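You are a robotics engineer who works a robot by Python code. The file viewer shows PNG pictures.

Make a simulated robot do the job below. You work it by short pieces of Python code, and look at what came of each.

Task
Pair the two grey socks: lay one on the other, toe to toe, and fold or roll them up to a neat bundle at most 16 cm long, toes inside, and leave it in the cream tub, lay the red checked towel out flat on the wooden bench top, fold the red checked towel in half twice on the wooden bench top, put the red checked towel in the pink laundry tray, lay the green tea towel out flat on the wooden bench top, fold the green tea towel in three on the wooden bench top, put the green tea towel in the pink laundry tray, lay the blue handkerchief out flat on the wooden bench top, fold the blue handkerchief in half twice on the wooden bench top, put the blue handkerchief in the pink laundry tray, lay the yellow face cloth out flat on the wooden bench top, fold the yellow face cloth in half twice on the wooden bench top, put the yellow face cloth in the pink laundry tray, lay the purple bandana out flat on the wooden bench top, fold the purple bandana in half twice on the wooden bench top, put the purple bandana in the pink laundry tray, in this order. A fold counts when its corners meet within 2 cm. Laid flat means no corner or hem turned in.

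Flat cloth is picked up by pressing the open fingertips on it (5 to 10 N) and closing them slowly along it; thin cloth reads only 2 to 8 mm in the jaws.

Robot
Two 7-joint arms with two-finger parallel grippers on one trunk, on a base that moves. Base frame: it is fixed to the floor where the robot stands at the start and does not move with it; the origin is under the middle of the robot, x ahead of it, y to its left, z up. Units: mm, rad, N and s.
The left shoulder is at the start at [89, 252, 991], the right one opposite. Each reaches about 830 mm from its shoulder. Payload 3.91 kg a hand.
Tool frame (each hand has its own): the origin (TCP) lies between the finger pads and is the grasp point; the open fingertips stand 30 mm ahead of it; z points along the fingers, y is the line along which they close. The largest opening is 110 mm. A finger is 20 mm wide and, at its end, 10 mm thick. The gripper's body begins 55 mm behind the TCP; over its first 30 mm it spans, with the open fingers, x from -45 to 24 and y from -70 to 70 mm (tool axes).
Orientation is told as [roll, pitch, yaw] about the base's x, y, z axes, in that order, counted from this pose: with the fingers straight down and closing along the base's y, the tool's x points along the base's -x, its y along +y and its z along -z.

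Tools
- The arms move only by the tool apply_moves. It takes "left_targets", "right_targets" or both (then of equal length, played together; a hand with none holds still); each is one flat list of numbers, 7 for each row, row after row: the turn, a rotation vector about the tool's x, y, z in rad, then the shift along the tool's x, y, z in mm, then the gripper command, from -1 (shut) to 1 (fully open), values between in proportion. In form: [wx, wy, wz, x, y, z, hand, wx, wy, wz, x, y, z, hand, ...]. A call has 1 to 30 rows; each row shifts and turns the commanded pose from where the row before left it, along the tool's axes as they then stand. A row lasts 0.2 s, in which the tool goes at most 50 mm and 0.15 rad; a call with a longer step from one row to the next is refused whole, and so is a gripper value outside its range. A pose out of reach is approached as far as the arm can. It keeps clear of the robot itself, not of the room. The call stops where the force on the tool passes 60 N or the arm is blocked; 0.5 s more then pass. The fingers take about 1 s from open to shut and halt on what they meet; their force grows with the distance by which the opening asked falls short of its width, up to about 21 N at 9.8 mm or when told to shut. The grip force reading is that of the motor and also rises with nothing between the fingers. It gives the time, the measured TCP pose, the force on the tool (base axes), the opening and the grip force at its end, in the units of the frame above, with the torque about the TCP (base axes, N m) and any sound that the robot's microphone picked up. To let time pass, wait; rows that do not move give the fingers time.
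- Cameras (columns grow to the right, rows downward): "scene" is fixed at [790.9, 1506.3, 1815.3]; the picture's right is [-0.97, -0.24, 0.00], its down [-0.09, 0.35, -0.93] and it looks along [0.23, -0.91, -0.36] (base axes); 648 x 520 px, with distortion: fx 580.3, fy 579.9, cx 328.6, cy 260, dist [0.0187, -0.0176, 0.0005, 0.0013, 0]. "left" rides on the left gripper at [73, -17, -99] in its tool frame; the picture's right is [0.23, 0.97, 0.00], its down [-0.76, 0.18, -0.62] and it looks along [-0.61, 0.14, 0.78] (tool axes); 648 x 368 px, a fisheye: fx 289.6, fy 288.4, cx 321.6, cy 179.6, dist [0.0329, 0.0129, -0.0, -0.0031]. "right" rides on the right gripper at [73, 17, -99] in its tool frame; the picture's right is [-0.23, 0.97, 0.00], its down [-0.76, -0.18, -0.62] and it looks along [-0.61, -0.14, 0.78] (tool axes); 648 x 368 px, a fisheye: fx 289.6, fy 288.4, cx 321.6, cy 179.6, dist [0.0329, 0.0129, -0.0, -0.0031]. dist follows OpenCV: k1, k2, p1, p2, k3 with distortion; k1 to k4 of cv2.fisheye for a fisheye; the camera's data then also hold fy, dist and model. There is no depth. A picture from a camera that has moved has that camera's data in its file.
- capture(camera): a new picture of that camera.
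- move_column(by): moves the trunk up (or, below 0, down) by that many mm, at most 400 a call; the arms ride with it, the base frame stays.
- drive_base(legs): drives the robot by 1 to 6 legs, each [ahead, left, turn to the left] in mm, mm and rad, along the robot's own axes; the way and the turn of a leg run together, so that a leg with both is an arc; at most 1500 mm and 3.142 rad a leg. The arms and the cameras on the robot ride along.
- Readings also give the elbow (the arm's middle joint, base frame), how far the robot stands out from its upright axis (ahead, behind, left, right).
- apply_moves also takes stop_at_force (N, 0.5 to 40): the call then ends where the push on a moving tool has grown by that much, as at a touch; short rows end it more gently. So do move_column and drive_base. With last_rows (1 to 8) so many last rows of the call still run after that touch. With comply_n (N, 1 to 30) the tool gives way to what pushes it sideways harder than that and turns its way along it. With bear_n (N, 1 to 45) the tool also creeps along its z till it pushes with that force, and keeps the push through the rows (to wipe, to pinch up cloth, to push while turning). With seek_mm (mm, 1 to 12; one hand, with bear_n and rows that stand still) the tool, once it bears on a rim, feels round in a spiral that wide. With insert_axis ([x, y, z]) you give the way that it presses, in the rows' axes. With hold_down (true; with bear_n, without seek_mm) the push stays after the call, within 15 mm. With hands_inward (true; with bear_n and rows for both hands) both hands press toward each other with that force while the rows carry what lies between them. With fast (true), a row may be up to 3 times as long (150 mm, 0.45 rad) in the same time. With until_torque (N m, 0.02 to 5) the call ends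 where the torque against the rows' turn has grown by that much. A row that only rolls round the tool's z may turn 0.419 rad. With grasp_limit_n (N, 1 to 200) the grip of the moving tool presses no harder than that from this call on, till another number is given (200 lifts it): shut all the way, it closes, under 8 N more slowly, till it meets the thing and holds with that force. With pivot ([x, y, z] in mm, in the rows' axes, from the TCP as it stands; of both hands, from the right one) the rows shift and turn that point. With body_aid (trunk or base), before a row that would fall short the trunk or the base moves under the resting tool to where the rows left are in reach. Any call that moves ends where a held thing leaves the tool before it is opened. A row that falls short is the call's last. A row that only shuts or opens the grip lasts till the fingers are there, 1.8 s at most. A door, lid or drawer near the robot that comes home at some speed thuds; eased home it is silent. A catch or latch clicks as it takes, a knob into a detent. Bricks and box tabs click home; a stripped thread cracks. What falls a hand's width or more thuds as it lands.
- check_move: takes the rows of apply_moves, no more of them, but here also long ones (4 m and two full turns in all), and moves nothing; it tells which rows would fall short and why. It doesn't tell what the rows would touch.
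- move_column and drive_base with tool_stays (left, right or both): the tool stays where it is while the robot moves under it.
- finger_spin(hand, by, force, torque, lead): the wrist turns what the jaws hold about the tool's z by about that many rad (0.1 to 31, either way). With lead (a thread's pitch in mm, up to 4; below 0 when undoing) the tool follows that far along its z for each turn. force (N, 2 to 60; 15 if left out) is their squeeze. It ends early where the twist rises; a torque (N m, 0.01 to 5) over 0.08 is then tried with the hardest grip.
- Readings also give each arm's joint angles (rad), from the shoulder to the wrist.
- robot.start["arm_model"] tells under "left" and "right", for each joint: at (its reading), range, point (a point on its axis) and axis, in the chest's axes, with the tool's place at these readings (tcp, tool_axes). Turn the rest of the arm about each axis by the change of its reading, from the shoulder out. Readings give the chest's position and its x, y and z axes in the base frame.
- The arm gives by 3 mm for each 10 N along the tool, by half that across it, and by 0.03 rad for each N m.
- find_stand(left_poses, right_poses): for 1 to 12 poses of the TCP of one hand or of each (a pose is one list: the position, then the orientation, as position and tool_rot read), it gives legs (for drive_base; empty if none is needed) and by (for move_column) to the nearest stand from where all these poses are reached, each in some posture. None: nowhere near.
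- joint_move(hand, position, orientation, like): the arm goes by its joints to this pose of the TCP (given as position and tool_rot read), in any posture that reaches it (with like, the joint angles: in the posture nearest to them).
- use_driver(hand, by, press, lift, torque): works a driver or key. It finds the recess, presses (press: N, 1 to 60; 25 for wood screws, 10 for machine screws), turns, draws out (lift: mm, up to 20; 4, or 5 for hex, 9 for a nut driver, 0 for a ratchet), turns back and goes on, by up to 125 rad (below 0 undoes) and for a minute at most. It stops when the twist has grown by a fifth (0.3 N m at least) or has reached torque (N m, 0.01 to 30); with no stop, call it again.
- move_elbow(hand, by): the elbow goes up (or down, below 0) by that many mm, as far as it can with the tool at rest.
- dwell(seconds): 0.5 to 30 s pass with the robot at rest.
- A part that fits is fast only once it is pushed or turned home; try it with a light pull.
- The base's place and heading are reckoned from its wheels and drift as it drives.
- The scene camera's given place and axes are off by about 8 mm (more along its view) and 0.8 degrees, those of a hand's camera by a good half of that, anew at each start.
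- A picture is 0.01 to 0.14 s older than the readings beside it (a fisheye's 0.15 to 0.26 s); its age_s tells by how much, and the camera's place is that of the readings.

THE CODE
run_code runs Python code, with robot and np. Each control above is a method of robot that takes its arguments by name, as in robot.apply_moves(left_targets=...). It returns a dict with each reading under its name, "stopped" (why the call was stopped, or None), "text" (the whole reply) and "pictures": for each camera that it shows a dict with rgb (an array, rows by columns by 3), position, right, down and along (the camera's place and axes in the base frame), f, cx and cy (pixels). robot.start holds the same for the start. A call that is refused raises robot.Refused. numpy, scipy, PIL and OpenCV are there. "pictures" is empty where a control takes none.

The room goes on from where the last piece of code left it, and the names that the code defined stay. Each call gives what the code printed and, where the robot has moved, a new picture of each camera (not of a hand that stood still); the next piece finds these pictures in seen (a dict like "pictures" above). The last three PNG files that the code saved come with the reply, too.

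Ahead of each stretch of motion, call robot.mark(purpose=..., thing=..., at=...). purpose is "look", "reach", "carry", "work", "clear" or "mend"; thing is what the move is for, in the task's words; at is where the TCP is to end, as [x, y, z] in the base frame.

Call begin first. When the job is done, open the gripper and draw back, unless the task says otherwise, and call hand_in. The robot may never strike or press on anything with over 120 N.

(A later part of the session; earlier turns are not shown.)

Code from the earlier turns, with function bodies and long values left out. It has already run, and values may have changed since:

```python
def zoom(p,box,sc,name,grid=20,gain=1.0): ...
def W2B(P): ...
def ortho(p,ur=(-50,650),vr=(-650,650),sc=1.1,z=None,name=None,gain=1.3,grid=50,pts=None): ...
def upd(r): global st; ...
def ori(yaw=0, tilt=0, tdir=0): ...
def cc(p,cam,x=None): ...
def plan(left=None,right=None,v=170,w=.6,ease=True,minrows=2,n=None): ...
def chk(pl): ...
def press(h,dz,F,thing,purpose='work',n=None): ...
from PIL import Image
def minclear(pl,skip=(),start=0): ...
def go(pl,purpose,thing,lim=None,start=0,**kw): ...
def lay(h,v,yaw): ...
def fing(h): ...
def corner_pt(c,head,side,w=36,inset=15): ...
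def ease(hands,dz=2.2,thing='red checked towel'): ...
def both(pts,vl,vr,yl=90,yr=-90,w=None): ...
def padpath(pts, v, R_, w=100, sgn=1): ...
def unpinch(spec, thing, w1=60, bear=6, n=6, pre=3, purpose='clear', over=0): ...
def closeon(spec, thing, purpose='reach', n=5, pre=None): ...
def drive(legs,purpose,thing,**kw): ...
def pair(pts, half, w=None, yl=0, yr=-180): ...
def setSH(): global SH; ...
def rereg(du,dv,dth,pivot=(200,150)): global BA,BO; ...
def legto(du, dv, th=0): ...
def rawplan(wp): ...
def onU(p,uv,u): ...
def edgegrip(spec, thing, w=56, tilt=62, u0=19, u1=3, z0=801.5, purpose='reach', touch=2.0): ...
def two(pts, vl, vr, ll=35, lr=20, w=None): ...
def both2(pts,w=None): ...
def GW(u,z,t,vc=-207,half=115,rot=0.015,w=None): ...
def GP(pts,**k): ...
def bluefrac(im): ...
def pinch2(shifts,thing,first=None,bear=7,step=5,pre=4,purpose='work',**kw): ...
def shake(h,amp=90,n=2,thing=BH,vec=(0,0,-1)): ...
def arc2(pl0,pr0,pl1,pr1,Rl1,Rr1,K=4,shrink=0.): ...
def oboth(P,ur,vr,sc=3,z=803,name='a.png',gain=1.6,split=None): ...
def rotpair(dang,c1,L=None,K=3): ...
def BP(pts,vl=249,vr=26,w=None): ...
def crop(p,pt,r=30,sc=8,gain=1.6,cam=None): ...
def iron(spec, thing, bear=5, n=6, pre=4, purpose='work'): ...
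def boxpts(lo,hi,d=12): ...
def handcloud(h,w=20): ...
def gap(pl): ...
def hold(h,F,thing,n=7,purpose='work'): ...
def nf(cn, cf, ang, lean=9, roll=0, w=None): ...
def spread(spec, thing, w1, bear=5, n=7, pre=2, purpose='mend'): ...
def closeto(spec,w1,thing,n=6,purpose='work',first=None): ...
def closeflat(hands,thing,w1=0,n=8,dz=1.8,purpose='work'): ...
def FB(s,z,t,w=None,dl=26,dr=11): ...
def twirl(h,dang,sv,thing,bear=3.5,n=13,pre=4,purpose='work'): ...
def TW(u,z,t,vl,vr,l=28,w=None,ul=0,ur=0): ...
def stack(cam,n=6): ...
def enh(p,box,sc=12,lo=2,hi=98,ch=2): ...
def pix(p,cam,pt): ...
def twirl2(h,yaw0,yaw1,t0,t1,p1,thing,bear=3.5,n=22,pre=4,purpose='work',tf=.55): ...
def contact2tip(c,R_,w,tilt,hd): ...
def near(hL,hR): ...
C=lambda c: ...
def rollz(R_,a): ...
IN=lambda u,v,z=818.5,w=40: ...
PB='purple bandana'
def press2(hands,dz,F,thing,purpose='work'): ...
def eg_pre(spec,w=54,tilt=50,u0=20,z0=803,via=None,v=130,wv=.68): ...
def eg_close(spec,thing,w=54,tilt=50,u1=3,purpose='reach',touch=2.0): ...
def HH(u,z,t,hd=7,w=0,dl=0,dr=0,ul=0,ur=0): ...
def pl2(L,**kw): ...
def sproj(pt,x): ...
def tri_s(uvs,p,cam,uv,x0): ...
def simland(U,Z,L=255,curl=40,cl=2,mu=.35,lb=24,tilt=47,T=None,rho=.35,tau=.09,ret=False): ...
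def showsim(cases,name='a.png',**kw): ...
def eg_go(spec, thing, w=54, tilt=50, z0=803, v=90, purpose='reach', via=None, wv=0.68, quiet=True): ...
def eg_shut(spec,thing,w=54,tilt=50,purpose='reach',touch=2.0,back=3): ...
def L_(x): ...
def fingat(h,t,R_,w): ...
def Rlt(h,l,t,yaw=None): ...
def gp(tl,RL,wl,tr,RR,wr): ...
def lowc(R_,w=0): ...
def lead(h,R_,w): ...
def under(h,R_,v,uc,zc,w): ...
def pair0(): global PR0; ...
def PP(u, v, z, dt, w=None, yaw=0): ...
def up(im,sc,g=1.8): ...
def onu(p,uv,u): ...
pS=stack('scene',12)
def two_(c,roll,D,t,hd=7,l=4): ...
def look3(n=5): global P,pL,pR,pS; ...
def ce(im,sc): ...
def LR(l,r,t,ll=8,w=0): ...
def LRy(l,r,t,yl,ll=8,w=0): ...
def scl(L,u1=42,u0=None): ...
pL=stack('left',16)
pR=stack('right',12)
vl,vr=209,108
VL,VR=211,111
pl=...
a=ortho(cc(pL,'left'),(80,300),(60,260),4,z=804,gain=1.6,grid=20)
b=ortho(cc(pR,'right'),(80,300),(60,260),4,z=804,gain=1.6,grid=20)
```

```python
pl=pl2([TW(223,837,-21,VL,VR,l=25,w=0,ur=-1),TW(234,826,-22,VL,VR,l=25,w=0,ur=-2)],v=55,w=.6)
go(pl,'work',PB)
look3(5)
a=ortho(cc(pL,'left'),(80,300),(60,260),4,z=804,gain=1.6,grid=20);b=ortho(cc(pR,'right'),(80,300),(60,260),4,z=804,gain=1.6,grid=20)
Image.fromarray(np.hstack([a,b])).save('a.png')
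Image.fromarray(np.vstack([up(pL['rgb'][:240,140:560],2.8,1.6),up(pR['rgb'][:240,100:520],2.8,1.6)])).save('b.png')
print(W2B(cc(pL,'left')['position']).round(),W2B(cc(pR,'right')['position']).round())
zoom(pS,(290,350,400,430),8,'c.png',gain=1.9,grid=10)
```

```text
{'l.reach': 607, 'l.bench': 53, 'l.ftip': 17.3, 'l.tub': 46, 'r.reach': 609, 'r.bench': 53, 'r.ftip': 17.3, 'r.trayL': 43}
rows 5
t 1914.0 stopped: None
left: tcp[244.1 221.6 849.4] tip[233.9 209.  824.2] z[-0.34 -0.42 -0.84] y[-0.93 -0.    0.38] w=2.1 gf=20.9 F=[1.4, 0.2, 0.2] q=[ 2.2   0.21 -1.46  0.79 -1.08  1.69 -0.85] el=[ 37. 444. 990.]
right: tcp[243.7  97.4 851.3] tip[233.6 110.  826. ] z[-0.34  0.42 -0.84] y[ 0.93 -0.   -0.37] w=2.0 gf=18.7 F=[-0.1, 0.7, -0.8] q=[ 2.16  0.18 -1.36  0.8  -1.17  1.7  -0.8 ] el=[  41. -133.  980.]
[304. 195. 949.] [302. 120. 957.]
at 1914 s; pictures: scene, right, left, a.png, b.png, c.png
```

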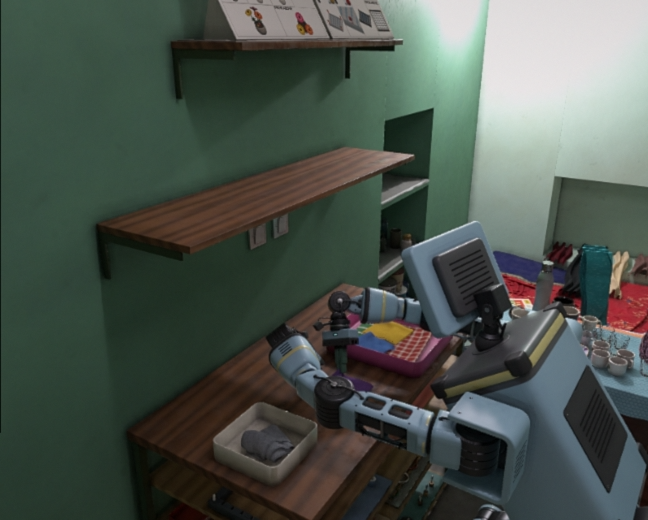

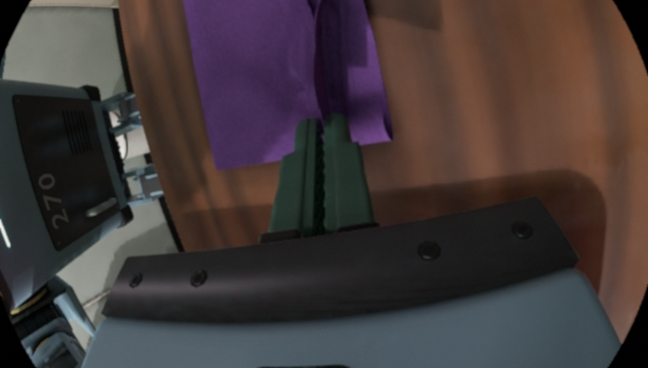

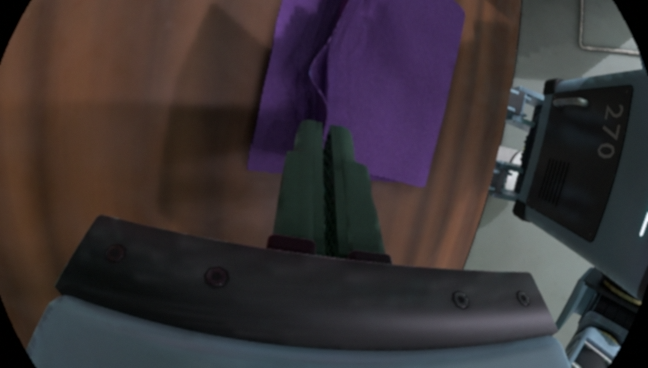

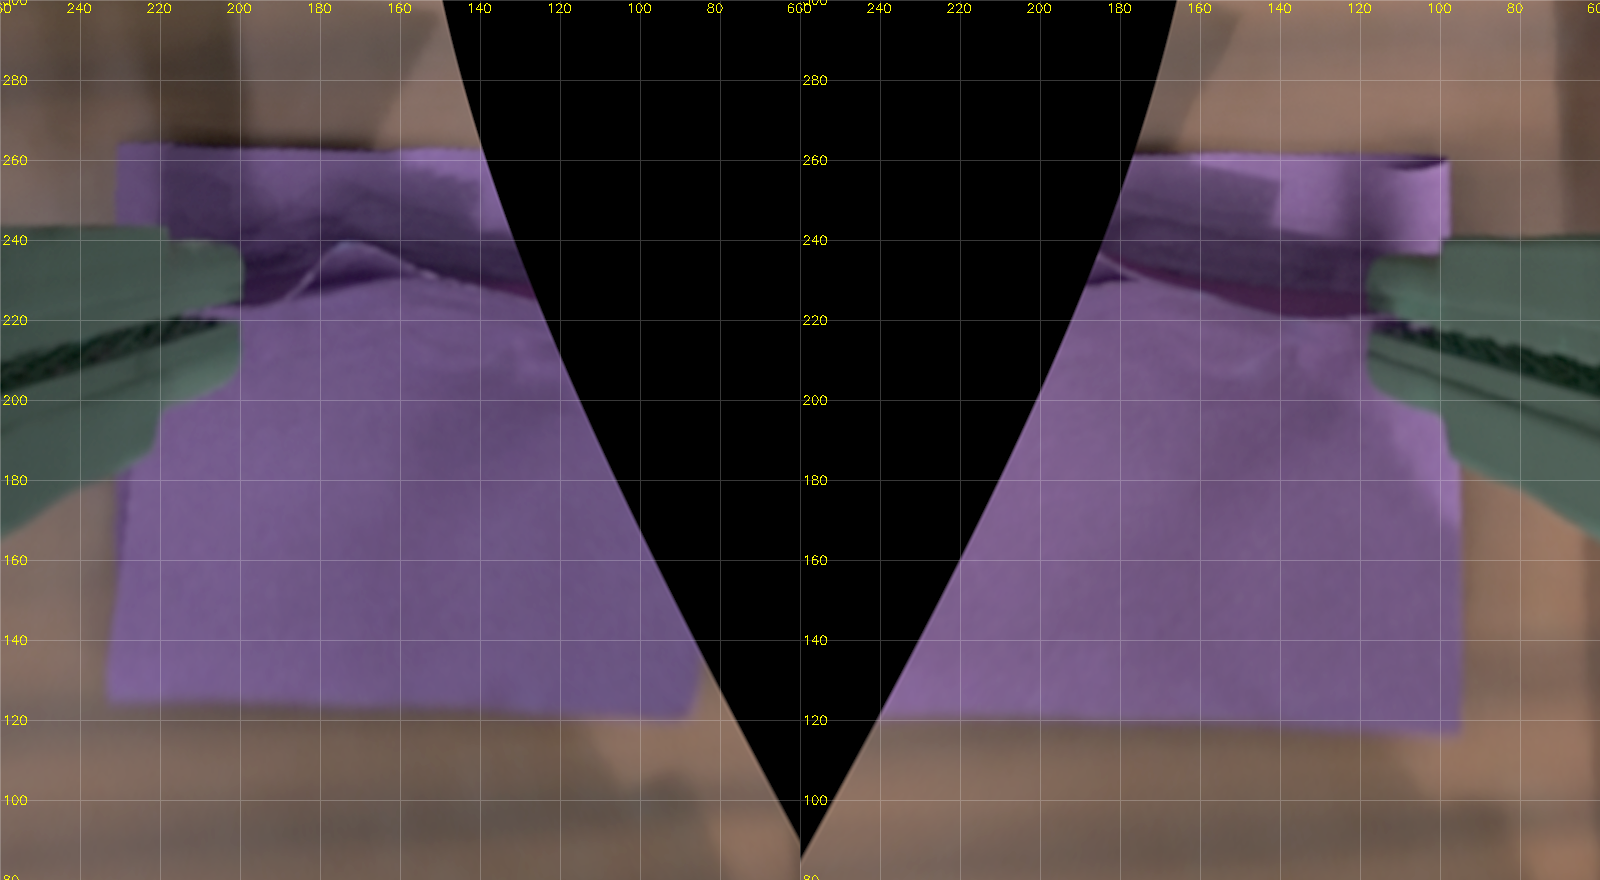

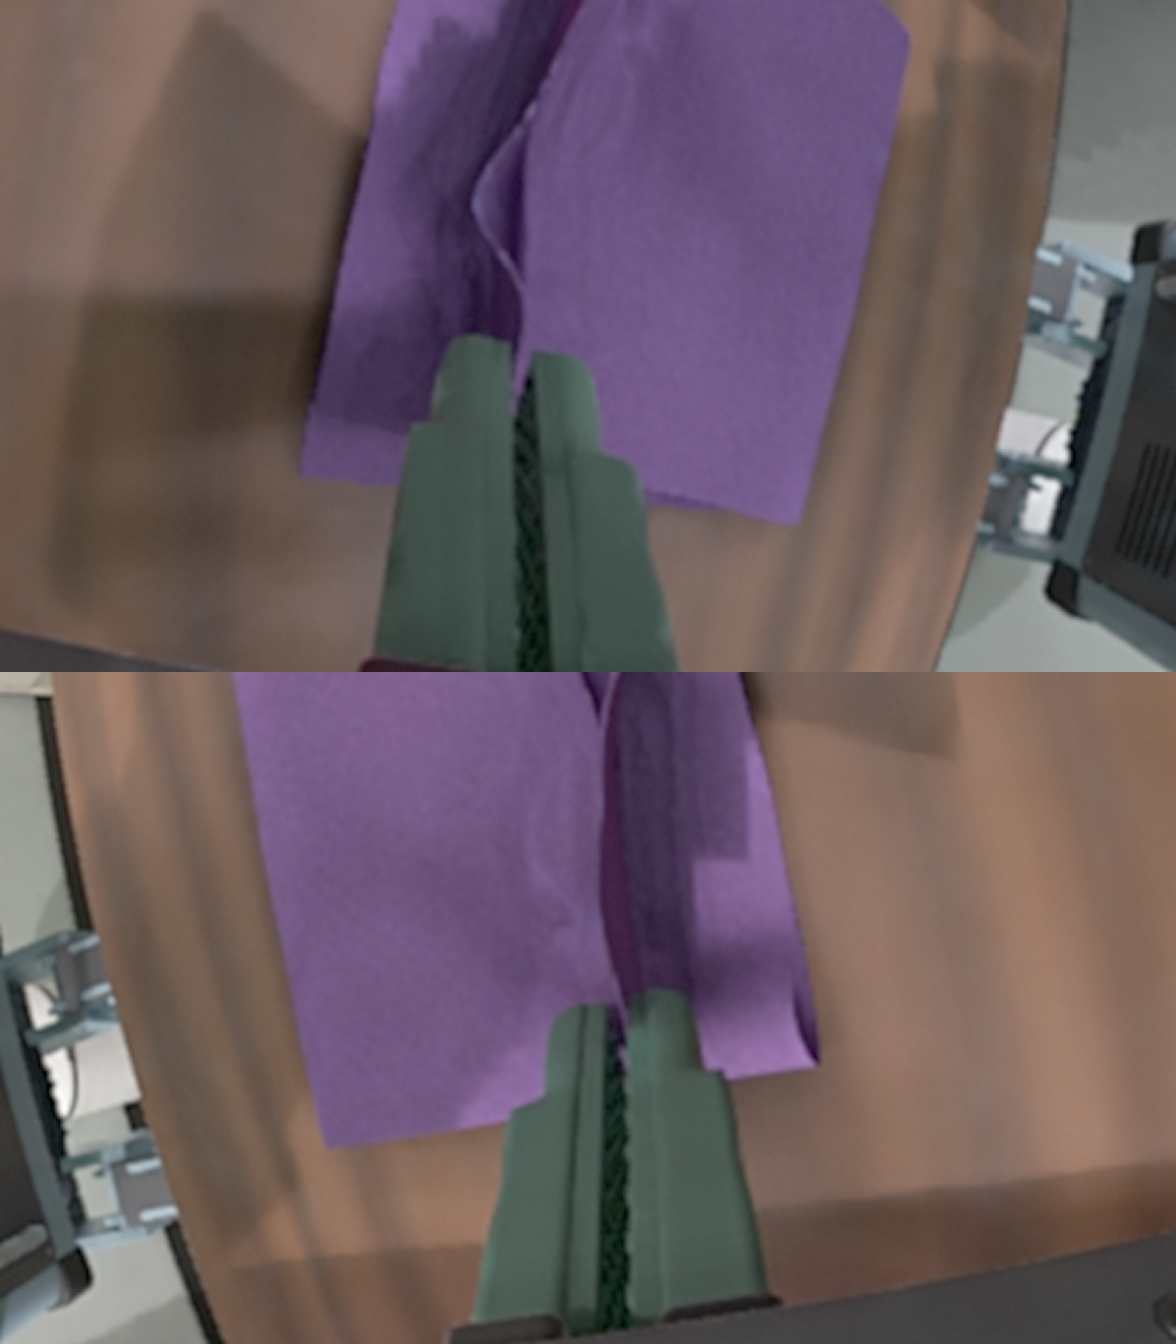

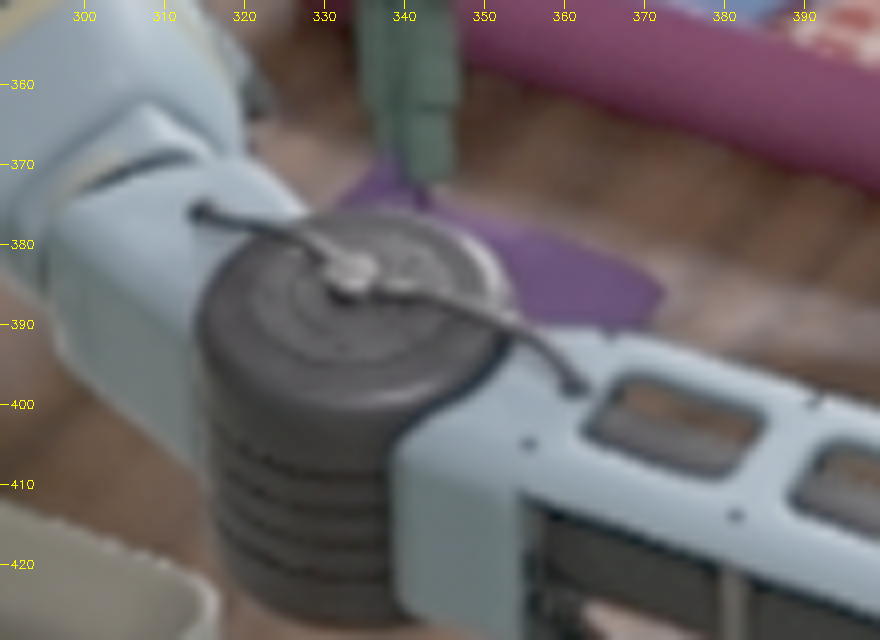

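```python
pl=pl2([TW(236,826,-21,VL,VR,l=25,w=14,ur=-1),TW(243,829,-19,VL+1,VR-1,l=25,w=28,ur=-1),TW(258,842,-14,VL+3,VR-3,l=25,w=34,ur=-1),TW(250,886,-3,VL+10,VR-16,l=22,w=42,ur=0)],v=90)
print(gap(pl));go(pl,'clear',PB,lim=dict(reach=640))
upd(robot.dwell(seconds=1.0))
look3(8)
a=ortho(cc(pL,'left'),(100,300),(60,260),4,z=806,gain=1.6,grid=20);b=ortho(cc(pR,'right'),(100,300),(60,260),4,z=806,gain=1.6,grid=20)
Image.fromarray(np.hstack([a,b])).save('a.png')
Image.fromarray(np.vstack([ce(pL['rgb'][:200,240:540],4),ce(pR['rgb'][:200,130:430],4)])).save('b.png')
print(W2B(cc(pL,'left')['position']).round(),W2B(cc(pR,'right')['position']).round())
zoom(pS,(290,350,400,430),8,'c.png',gain=1.9,grid=10)
```

```text
[20, 22, 25, 27, 28, 31, 32]
{'l.bench': 52, 'l.tub': 47, 'l.reach': 608, 'l.ftip': 15.1, 'r.bench': 53, 'r.reach': 611, 'r.ftip': 15.1, 'r.trayL': 43}
rows 7
t 1916.5 stopped: None
left: tcp[252.  234.  914.8] tip[250.4 222.5 887.1] z[-0.05 -0.38 -0.92] y[-1.   -0.    0.06] w=41.8 gf=0.0 F=[-0.1, -0.1, -0.5] q=[ 2.35  0.36 -1.49  1.12 -1.19  1.51 -0.78] el=[  24.  493. 1036.]
right: tcp[251.2  83.3 911.9] tip[249.8  94.5 884.1] z[-0.05  0.38 -0.93] y[ 1.   -0.   -0.05] w=41.7 gf=0.0 F=[-0.6, 0.2, -1.1] q=[ 2.29  0.33 -1.38  1.12 -1.3   1.55 -0.73] el=[  31. -182. 1020.]
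[ 275.  201. 1026.] [ 272.  113. 1030.]
at 1918 s; pictures: scene, right, left, a.png, b.png, c.png
```

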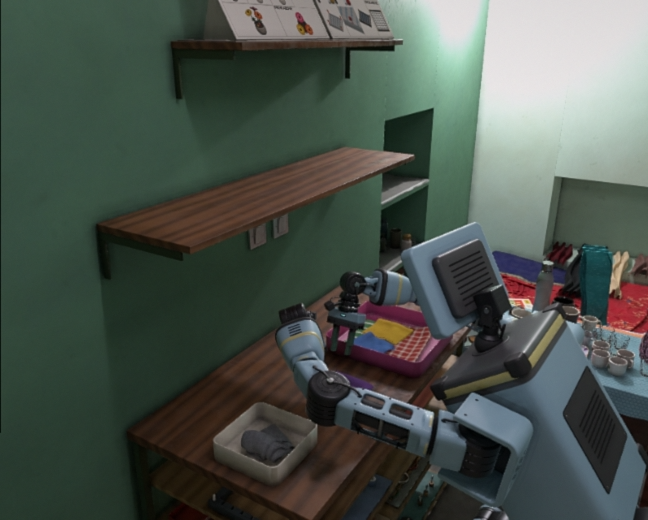

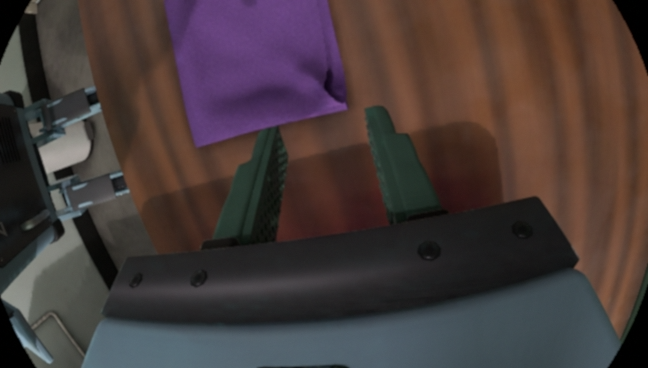

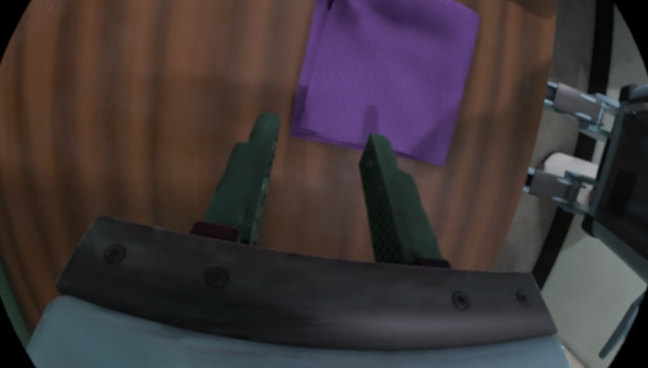

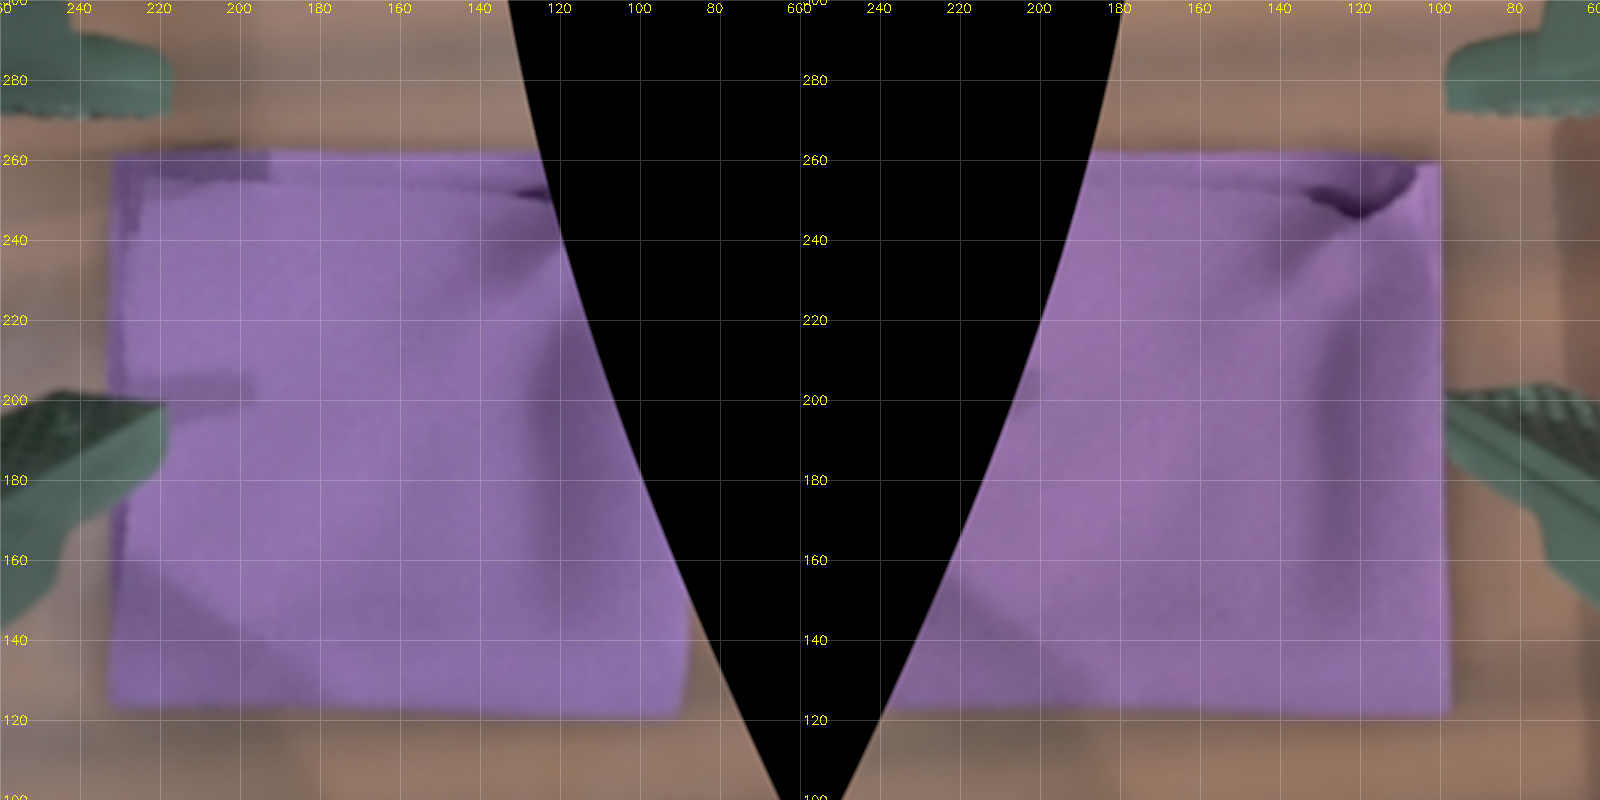

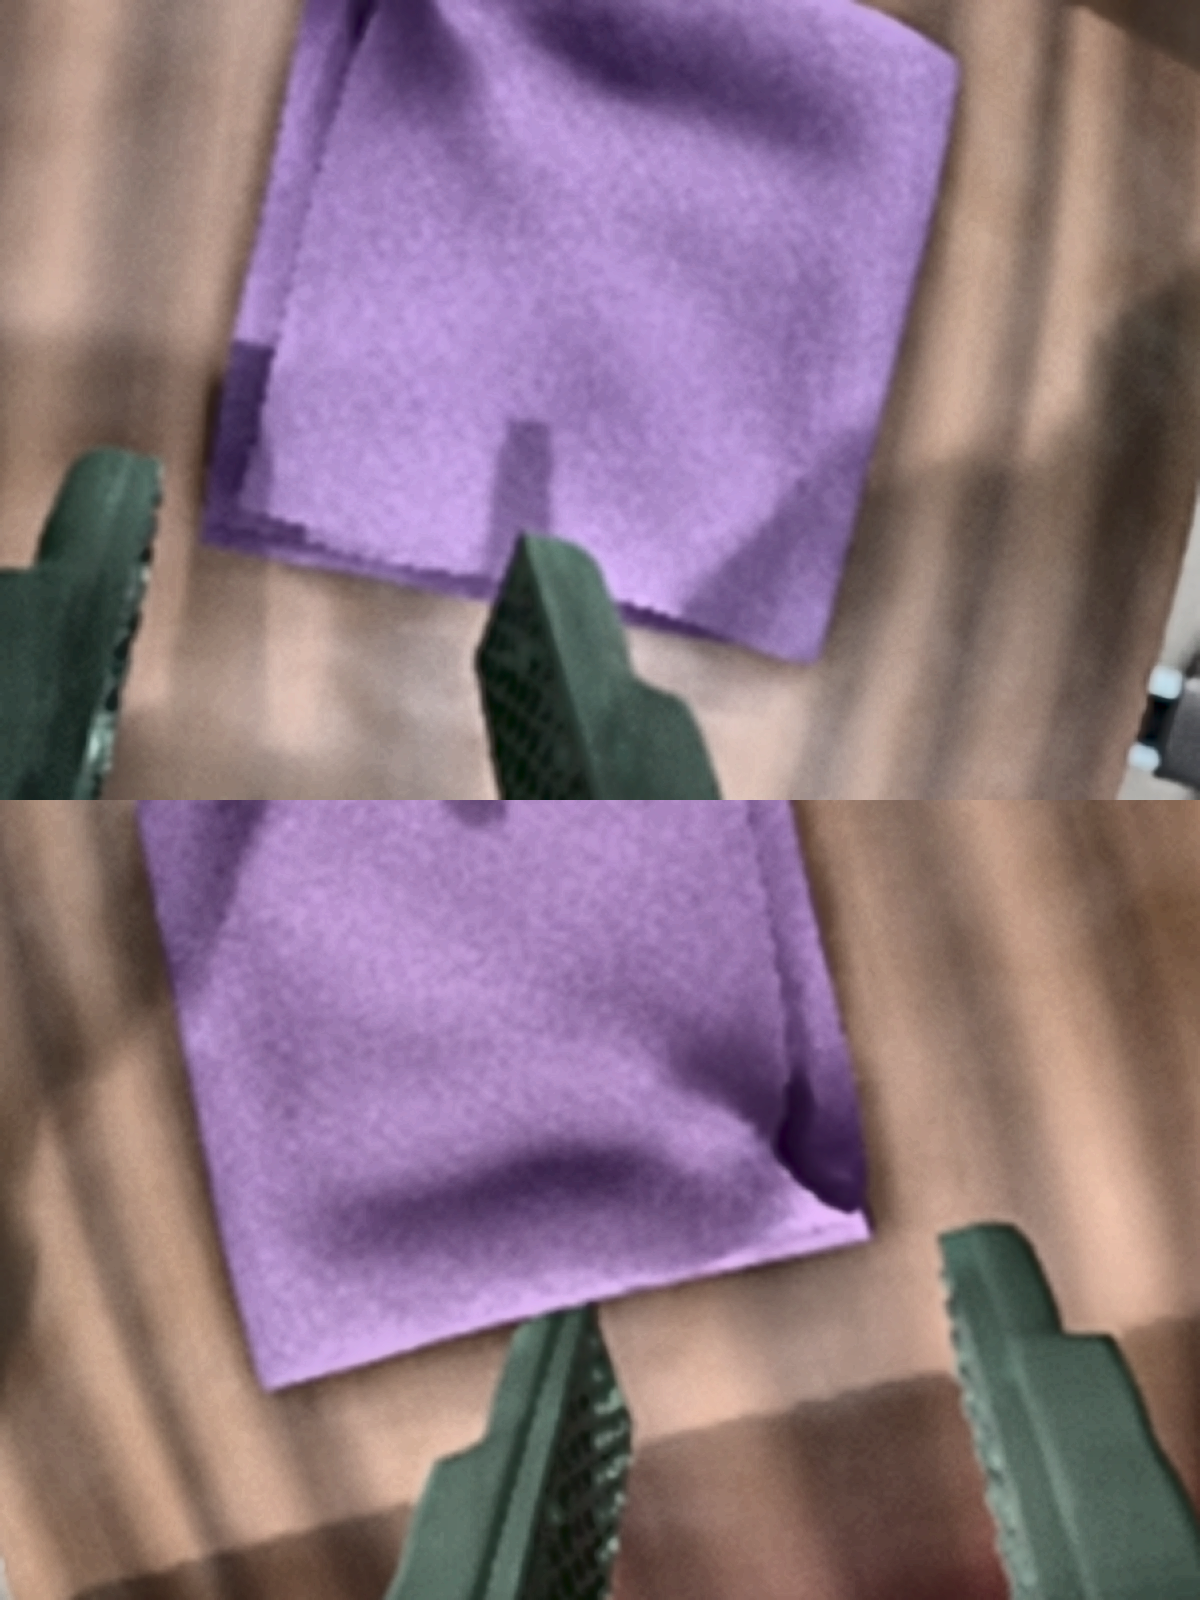

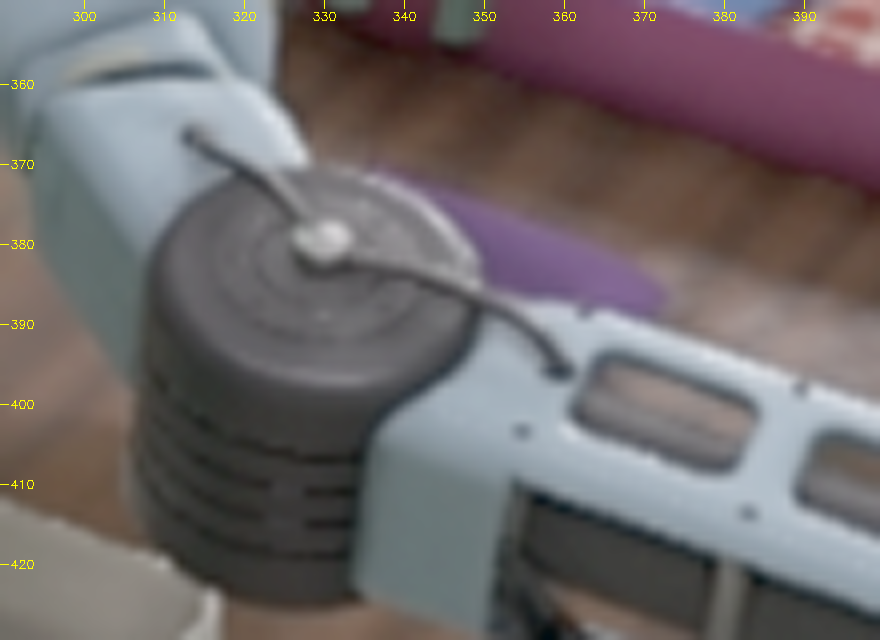

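```python
R0_=ori(0,0,0)
pl=plan(left=[((225,205,872),ori(45,8,-90),56),((196,170,838),ori(6,0,0),68),((194,168,815),R0_,68)],right=[((215,30,900),ori(-90,20,70),42),((140,-10,908),ori(-90,26,40),46)]+[((130,-14,910),ori(-90,26,40),46)],v=150,w=.68)
g_=gap(pl);print(g_,minclear(pl));assert min(g_)>15
pt=None
go(pl,'reach',PB,quiet=True)
pt=plan(left=[((120,168,806),ori(46,0,0),68),((44,168,806),ori(93,0,0),68)]);print(gap(pt),minclear(pt),chk(pt));assert min(gap(pt))>12
press('left',13,3,PB,n=3,purpose='carry')
twirl('left',93,(-149,0,0),PB,bear=6,n=15,pre=2,purpose='carry')
look3(4)
a=ortho(cc(pL,'left'),(-60,160),(60,280),4,z=806,gain=1.6,grid=20);b=ortho(cc(pR,'right'),(-60,160),(60,280),4,z=806,gain=1.6,grid=20)
Image.fromarray(np.hstack([a,b])).save('a.png')
Image.fromarray(ce(pL['rgb'][:260,80:600],2.5)).save('b.png')
```

```text
[35, 32, 31, 30, 29, 29, 31, 33, 35, 38, 45, 58, 77, 86] {('left', 'reach'): 570, ('left', 'ftip'): 14.0, ('right', 'trayL'): 35, ('right', 'reach'): 569}
{'l.reach': 570, 'l.ftip': 14.0, 'r.trayL': 35, 'r.reach': 569}
[84, 81, 77, 74, 73, 67, 62, 59, 57, 57, 59, 62, 66, 68, 68, 68] {('left', 'reach'): 536, ('left', 'ftip'): 5.0} every row is in reach
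t 1922.5 stopped: stopped in row 3 (left hand): the force on the tool changed by as much as was asked; the commanded pose now lies on the row's line, as far along as the tool got
left: tcp[194.3 168.4 832.3] tip[194.4 168.6 802.3] z[ 0.    0.01 -1.  ] y[-0.    1.    0.01] w=67.5 gf=0.1 F=[-0.2, 1.1, 0.6] q=[ 2.31  0.18 -1.61  1.32 -1.48  1.58 -2.01] el=[  34.  432. 1020.]
right: tcp[119.4 -20.8 938.9] tip[129.5 -12.4 911.9] z[ 0.34  0.28 -0.9 ] y[ 0.94 -0.05  0.34] w=45.6 gf=0.0 F=[0.1, -1.9, 0.0] q=[ 2.36  0.91 -1.35  2.1  -1.54  1.42 -0.34] el=[ -67. -346. 1027.]
t 1926.3 stopped: None
left: tcp[ 46.  169.6 832.5] tip[ 45.9 169.5 802.5] z[-0. -0. -1.] y[-1.   -0.05  0.  ] w=67.7 gf=0.0 F=[0.3, -1.1, 4.3] q=[ 2.35  0.32 -1.61  1.92 -1.44  1.52  0.08] el=[  27.  477. 1034.]
right: tcp[119.4 -20.9 938.8] tip[129.5 -12.5 911.8] z[ 0.34  0.28 -0.9 ] y[ 0.94 -0.05  0.34] w=45.6 gf=0.1 F=[-0.4, 0.5, -0.1] q=[ 2.36  0.91 -1.35  2.1  -1.54  1.42 -0.34] el=[ -69. -343. 1027.]
at 1926 s; pictures: scene, right, left, a.png, b.png
```

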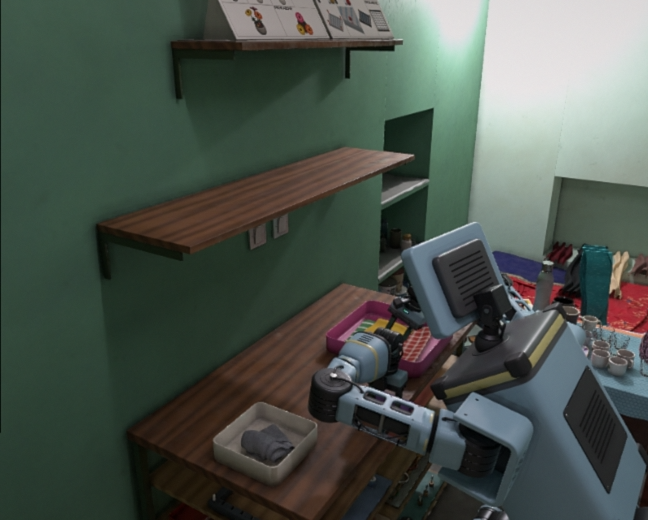

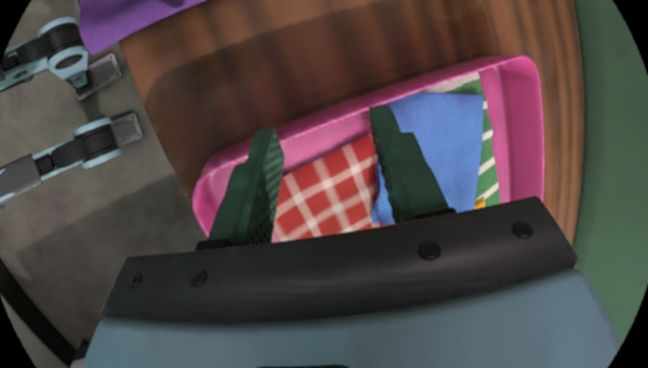

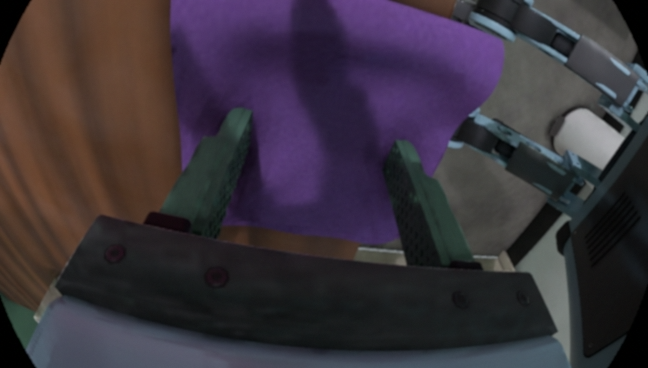

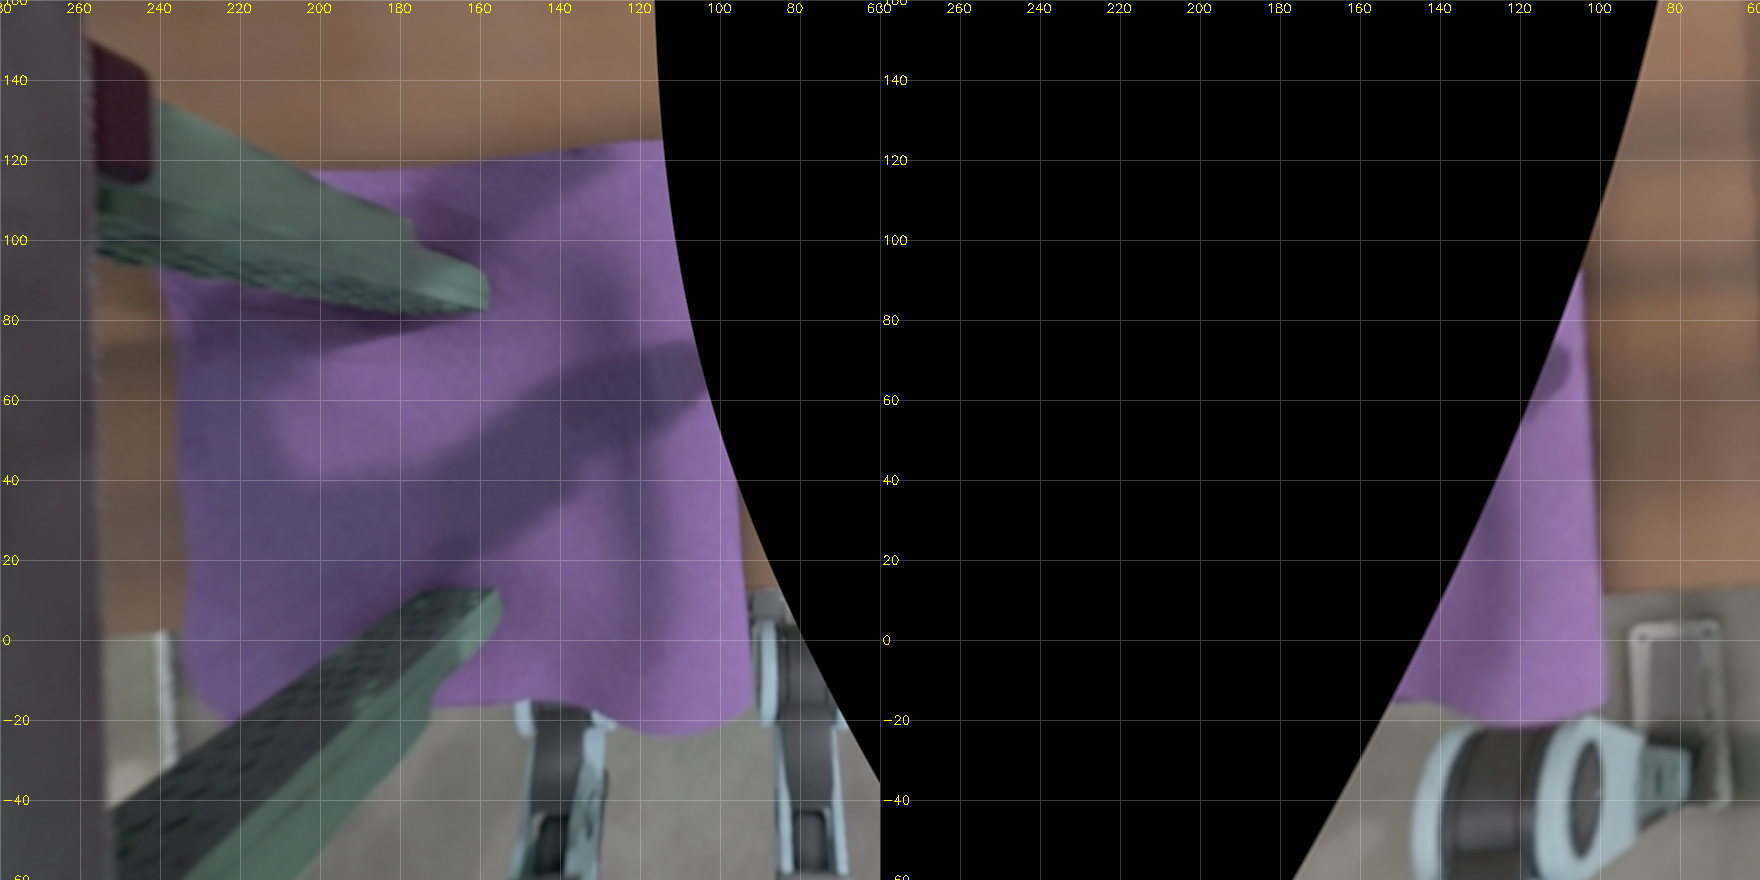

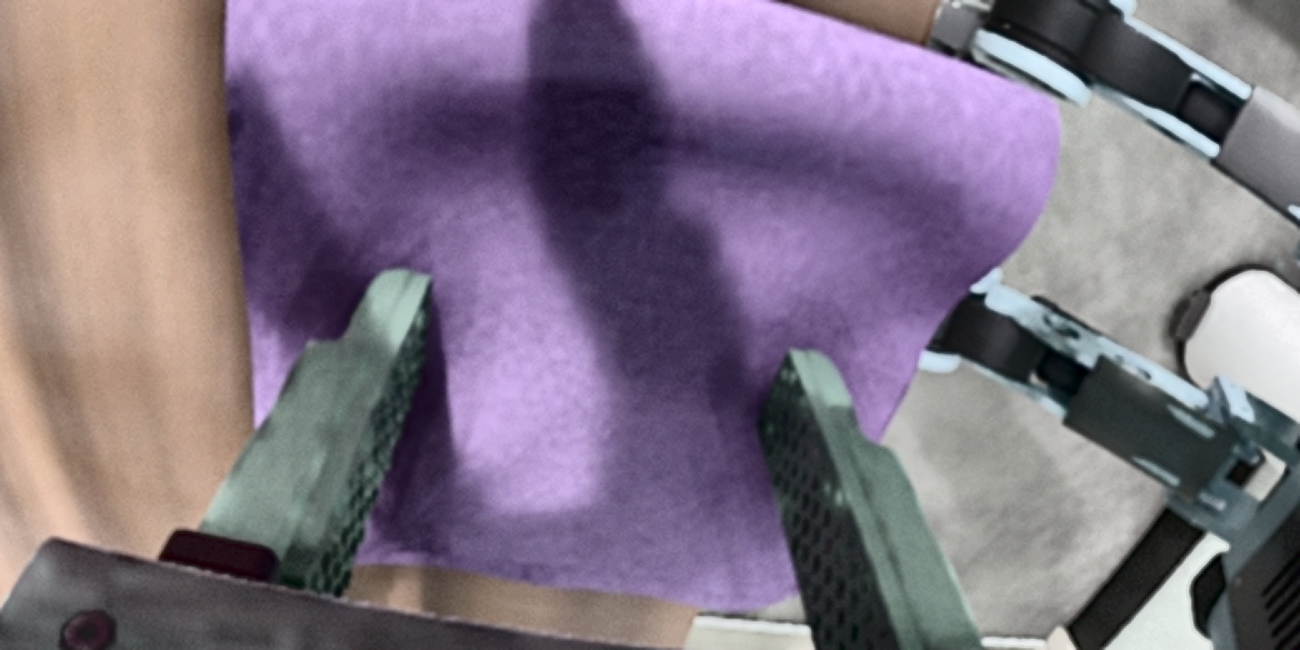

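```python
pl=plan(left=[((47,170,828),None,68),((100,222,876),ori(90,16,-55),56)],v=170);g_=gap(pl);assert min(g_)>15,g_
go(pl,'clear',PB,quiet=True)
drive([legto(-222,0)],'reach',PB)
W_=[TW(-32,866,35,228,76,l=23,w=54),TW(-32,818,48,218,112,l=25,w=54)]
pl=pl2(W_,v=130,w=.7);g_=gap(pl);print(g_);assert min(g_)>12
go(pl,'reach',PB,lim=dict(ftip=-40))
look3(5)
a=ortho(cc(pL,'left'),(-60,160),(70,270),4,z=802,gain=1.6,grid=20);b=ortho(cc(pR,'right'),(-60,160),(70,270),4,z=802,gain=1.6,grid=20)
Image.fromarray(np.hstack([a,b])).save('a.png')
Image.fromarray(np.vstack([ce(pL['rgb'][:220,160:460],4),ce(pR['rgb'][:220,200:500],4)])).save('b.png')
zoom(pS,(320,360,440,440),8,'c.png',gain=1.9,grid=10)
```

```text
{'l.reach': 410, 'l.ftip': 12.2}
base offset [-220.9   -2.9] heading 0.002 dz -5
t 1929.7 stopped: None
left: tcp[-27.2 229.9 903.1] tip[-22.4 223.3 874.2] z[ 0.16 -0.22 -0.96] y[-0.99 -0.01 -0.16] w=55.8 gf=0.0 F=[0.0, -0.4, -0.4] q=[ 2.38  0.6  -1.46  2.01 -1.48  1.45 -0.15] el=[-133.  570. 1042.]
right: tcp[ -0.  -20.6 938.7] tip[ 10.1 -12.2 911.7] z[ 0.34  0.28 -0.9 ] y[ 0.94 -0.05  0.34] w=45.6 gf=0.1 F=[0.2, 0.2, -0.6] q=[ 2.36  0.91 -1.35  2.1  -1.54  1.42 -0.34] el=[-187. -343. 1031.]
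[105, 95, 82, 71, 61, 44, 31, 27]
{'l.reach': 380, 'l.ftip': -13.3, 'r.reach': 360, 'r.ftip': -13.3, 'r.trayN': 58, 'r.trayL': 57}
rows 8
t 1931.9 stopped: None
left: tcp[-50.6 230.9 836.1] tip[-30.4 218.3 817.8] z[ 0.67 -0.42 -0.61] y[-0.67 -0.   -0.74] w=54.8 gf=0.1 F=[-0.3, -0.2, 0.1] q=[ 2.12  0.79 -1.63  2.51 -2.58  1.23  0.12] el=[-162.  619.  963.]
right: tcp[-52.9  99.5 837.4] tip[-32.8 112.3 819.2] z[ 0.67  0.43 -0.61] y[0.67 0.   0.74] w=53.9 gf=0.1 F=[-0.6, 0.0, -0.1] q=[ 2.08  0.68 -1.58  2.49 -2.59  1.32  0.14] el=[-140. -284.  953.]
at 1932 s; pictures: scene, right, left, a.png, b.png, c.png
```

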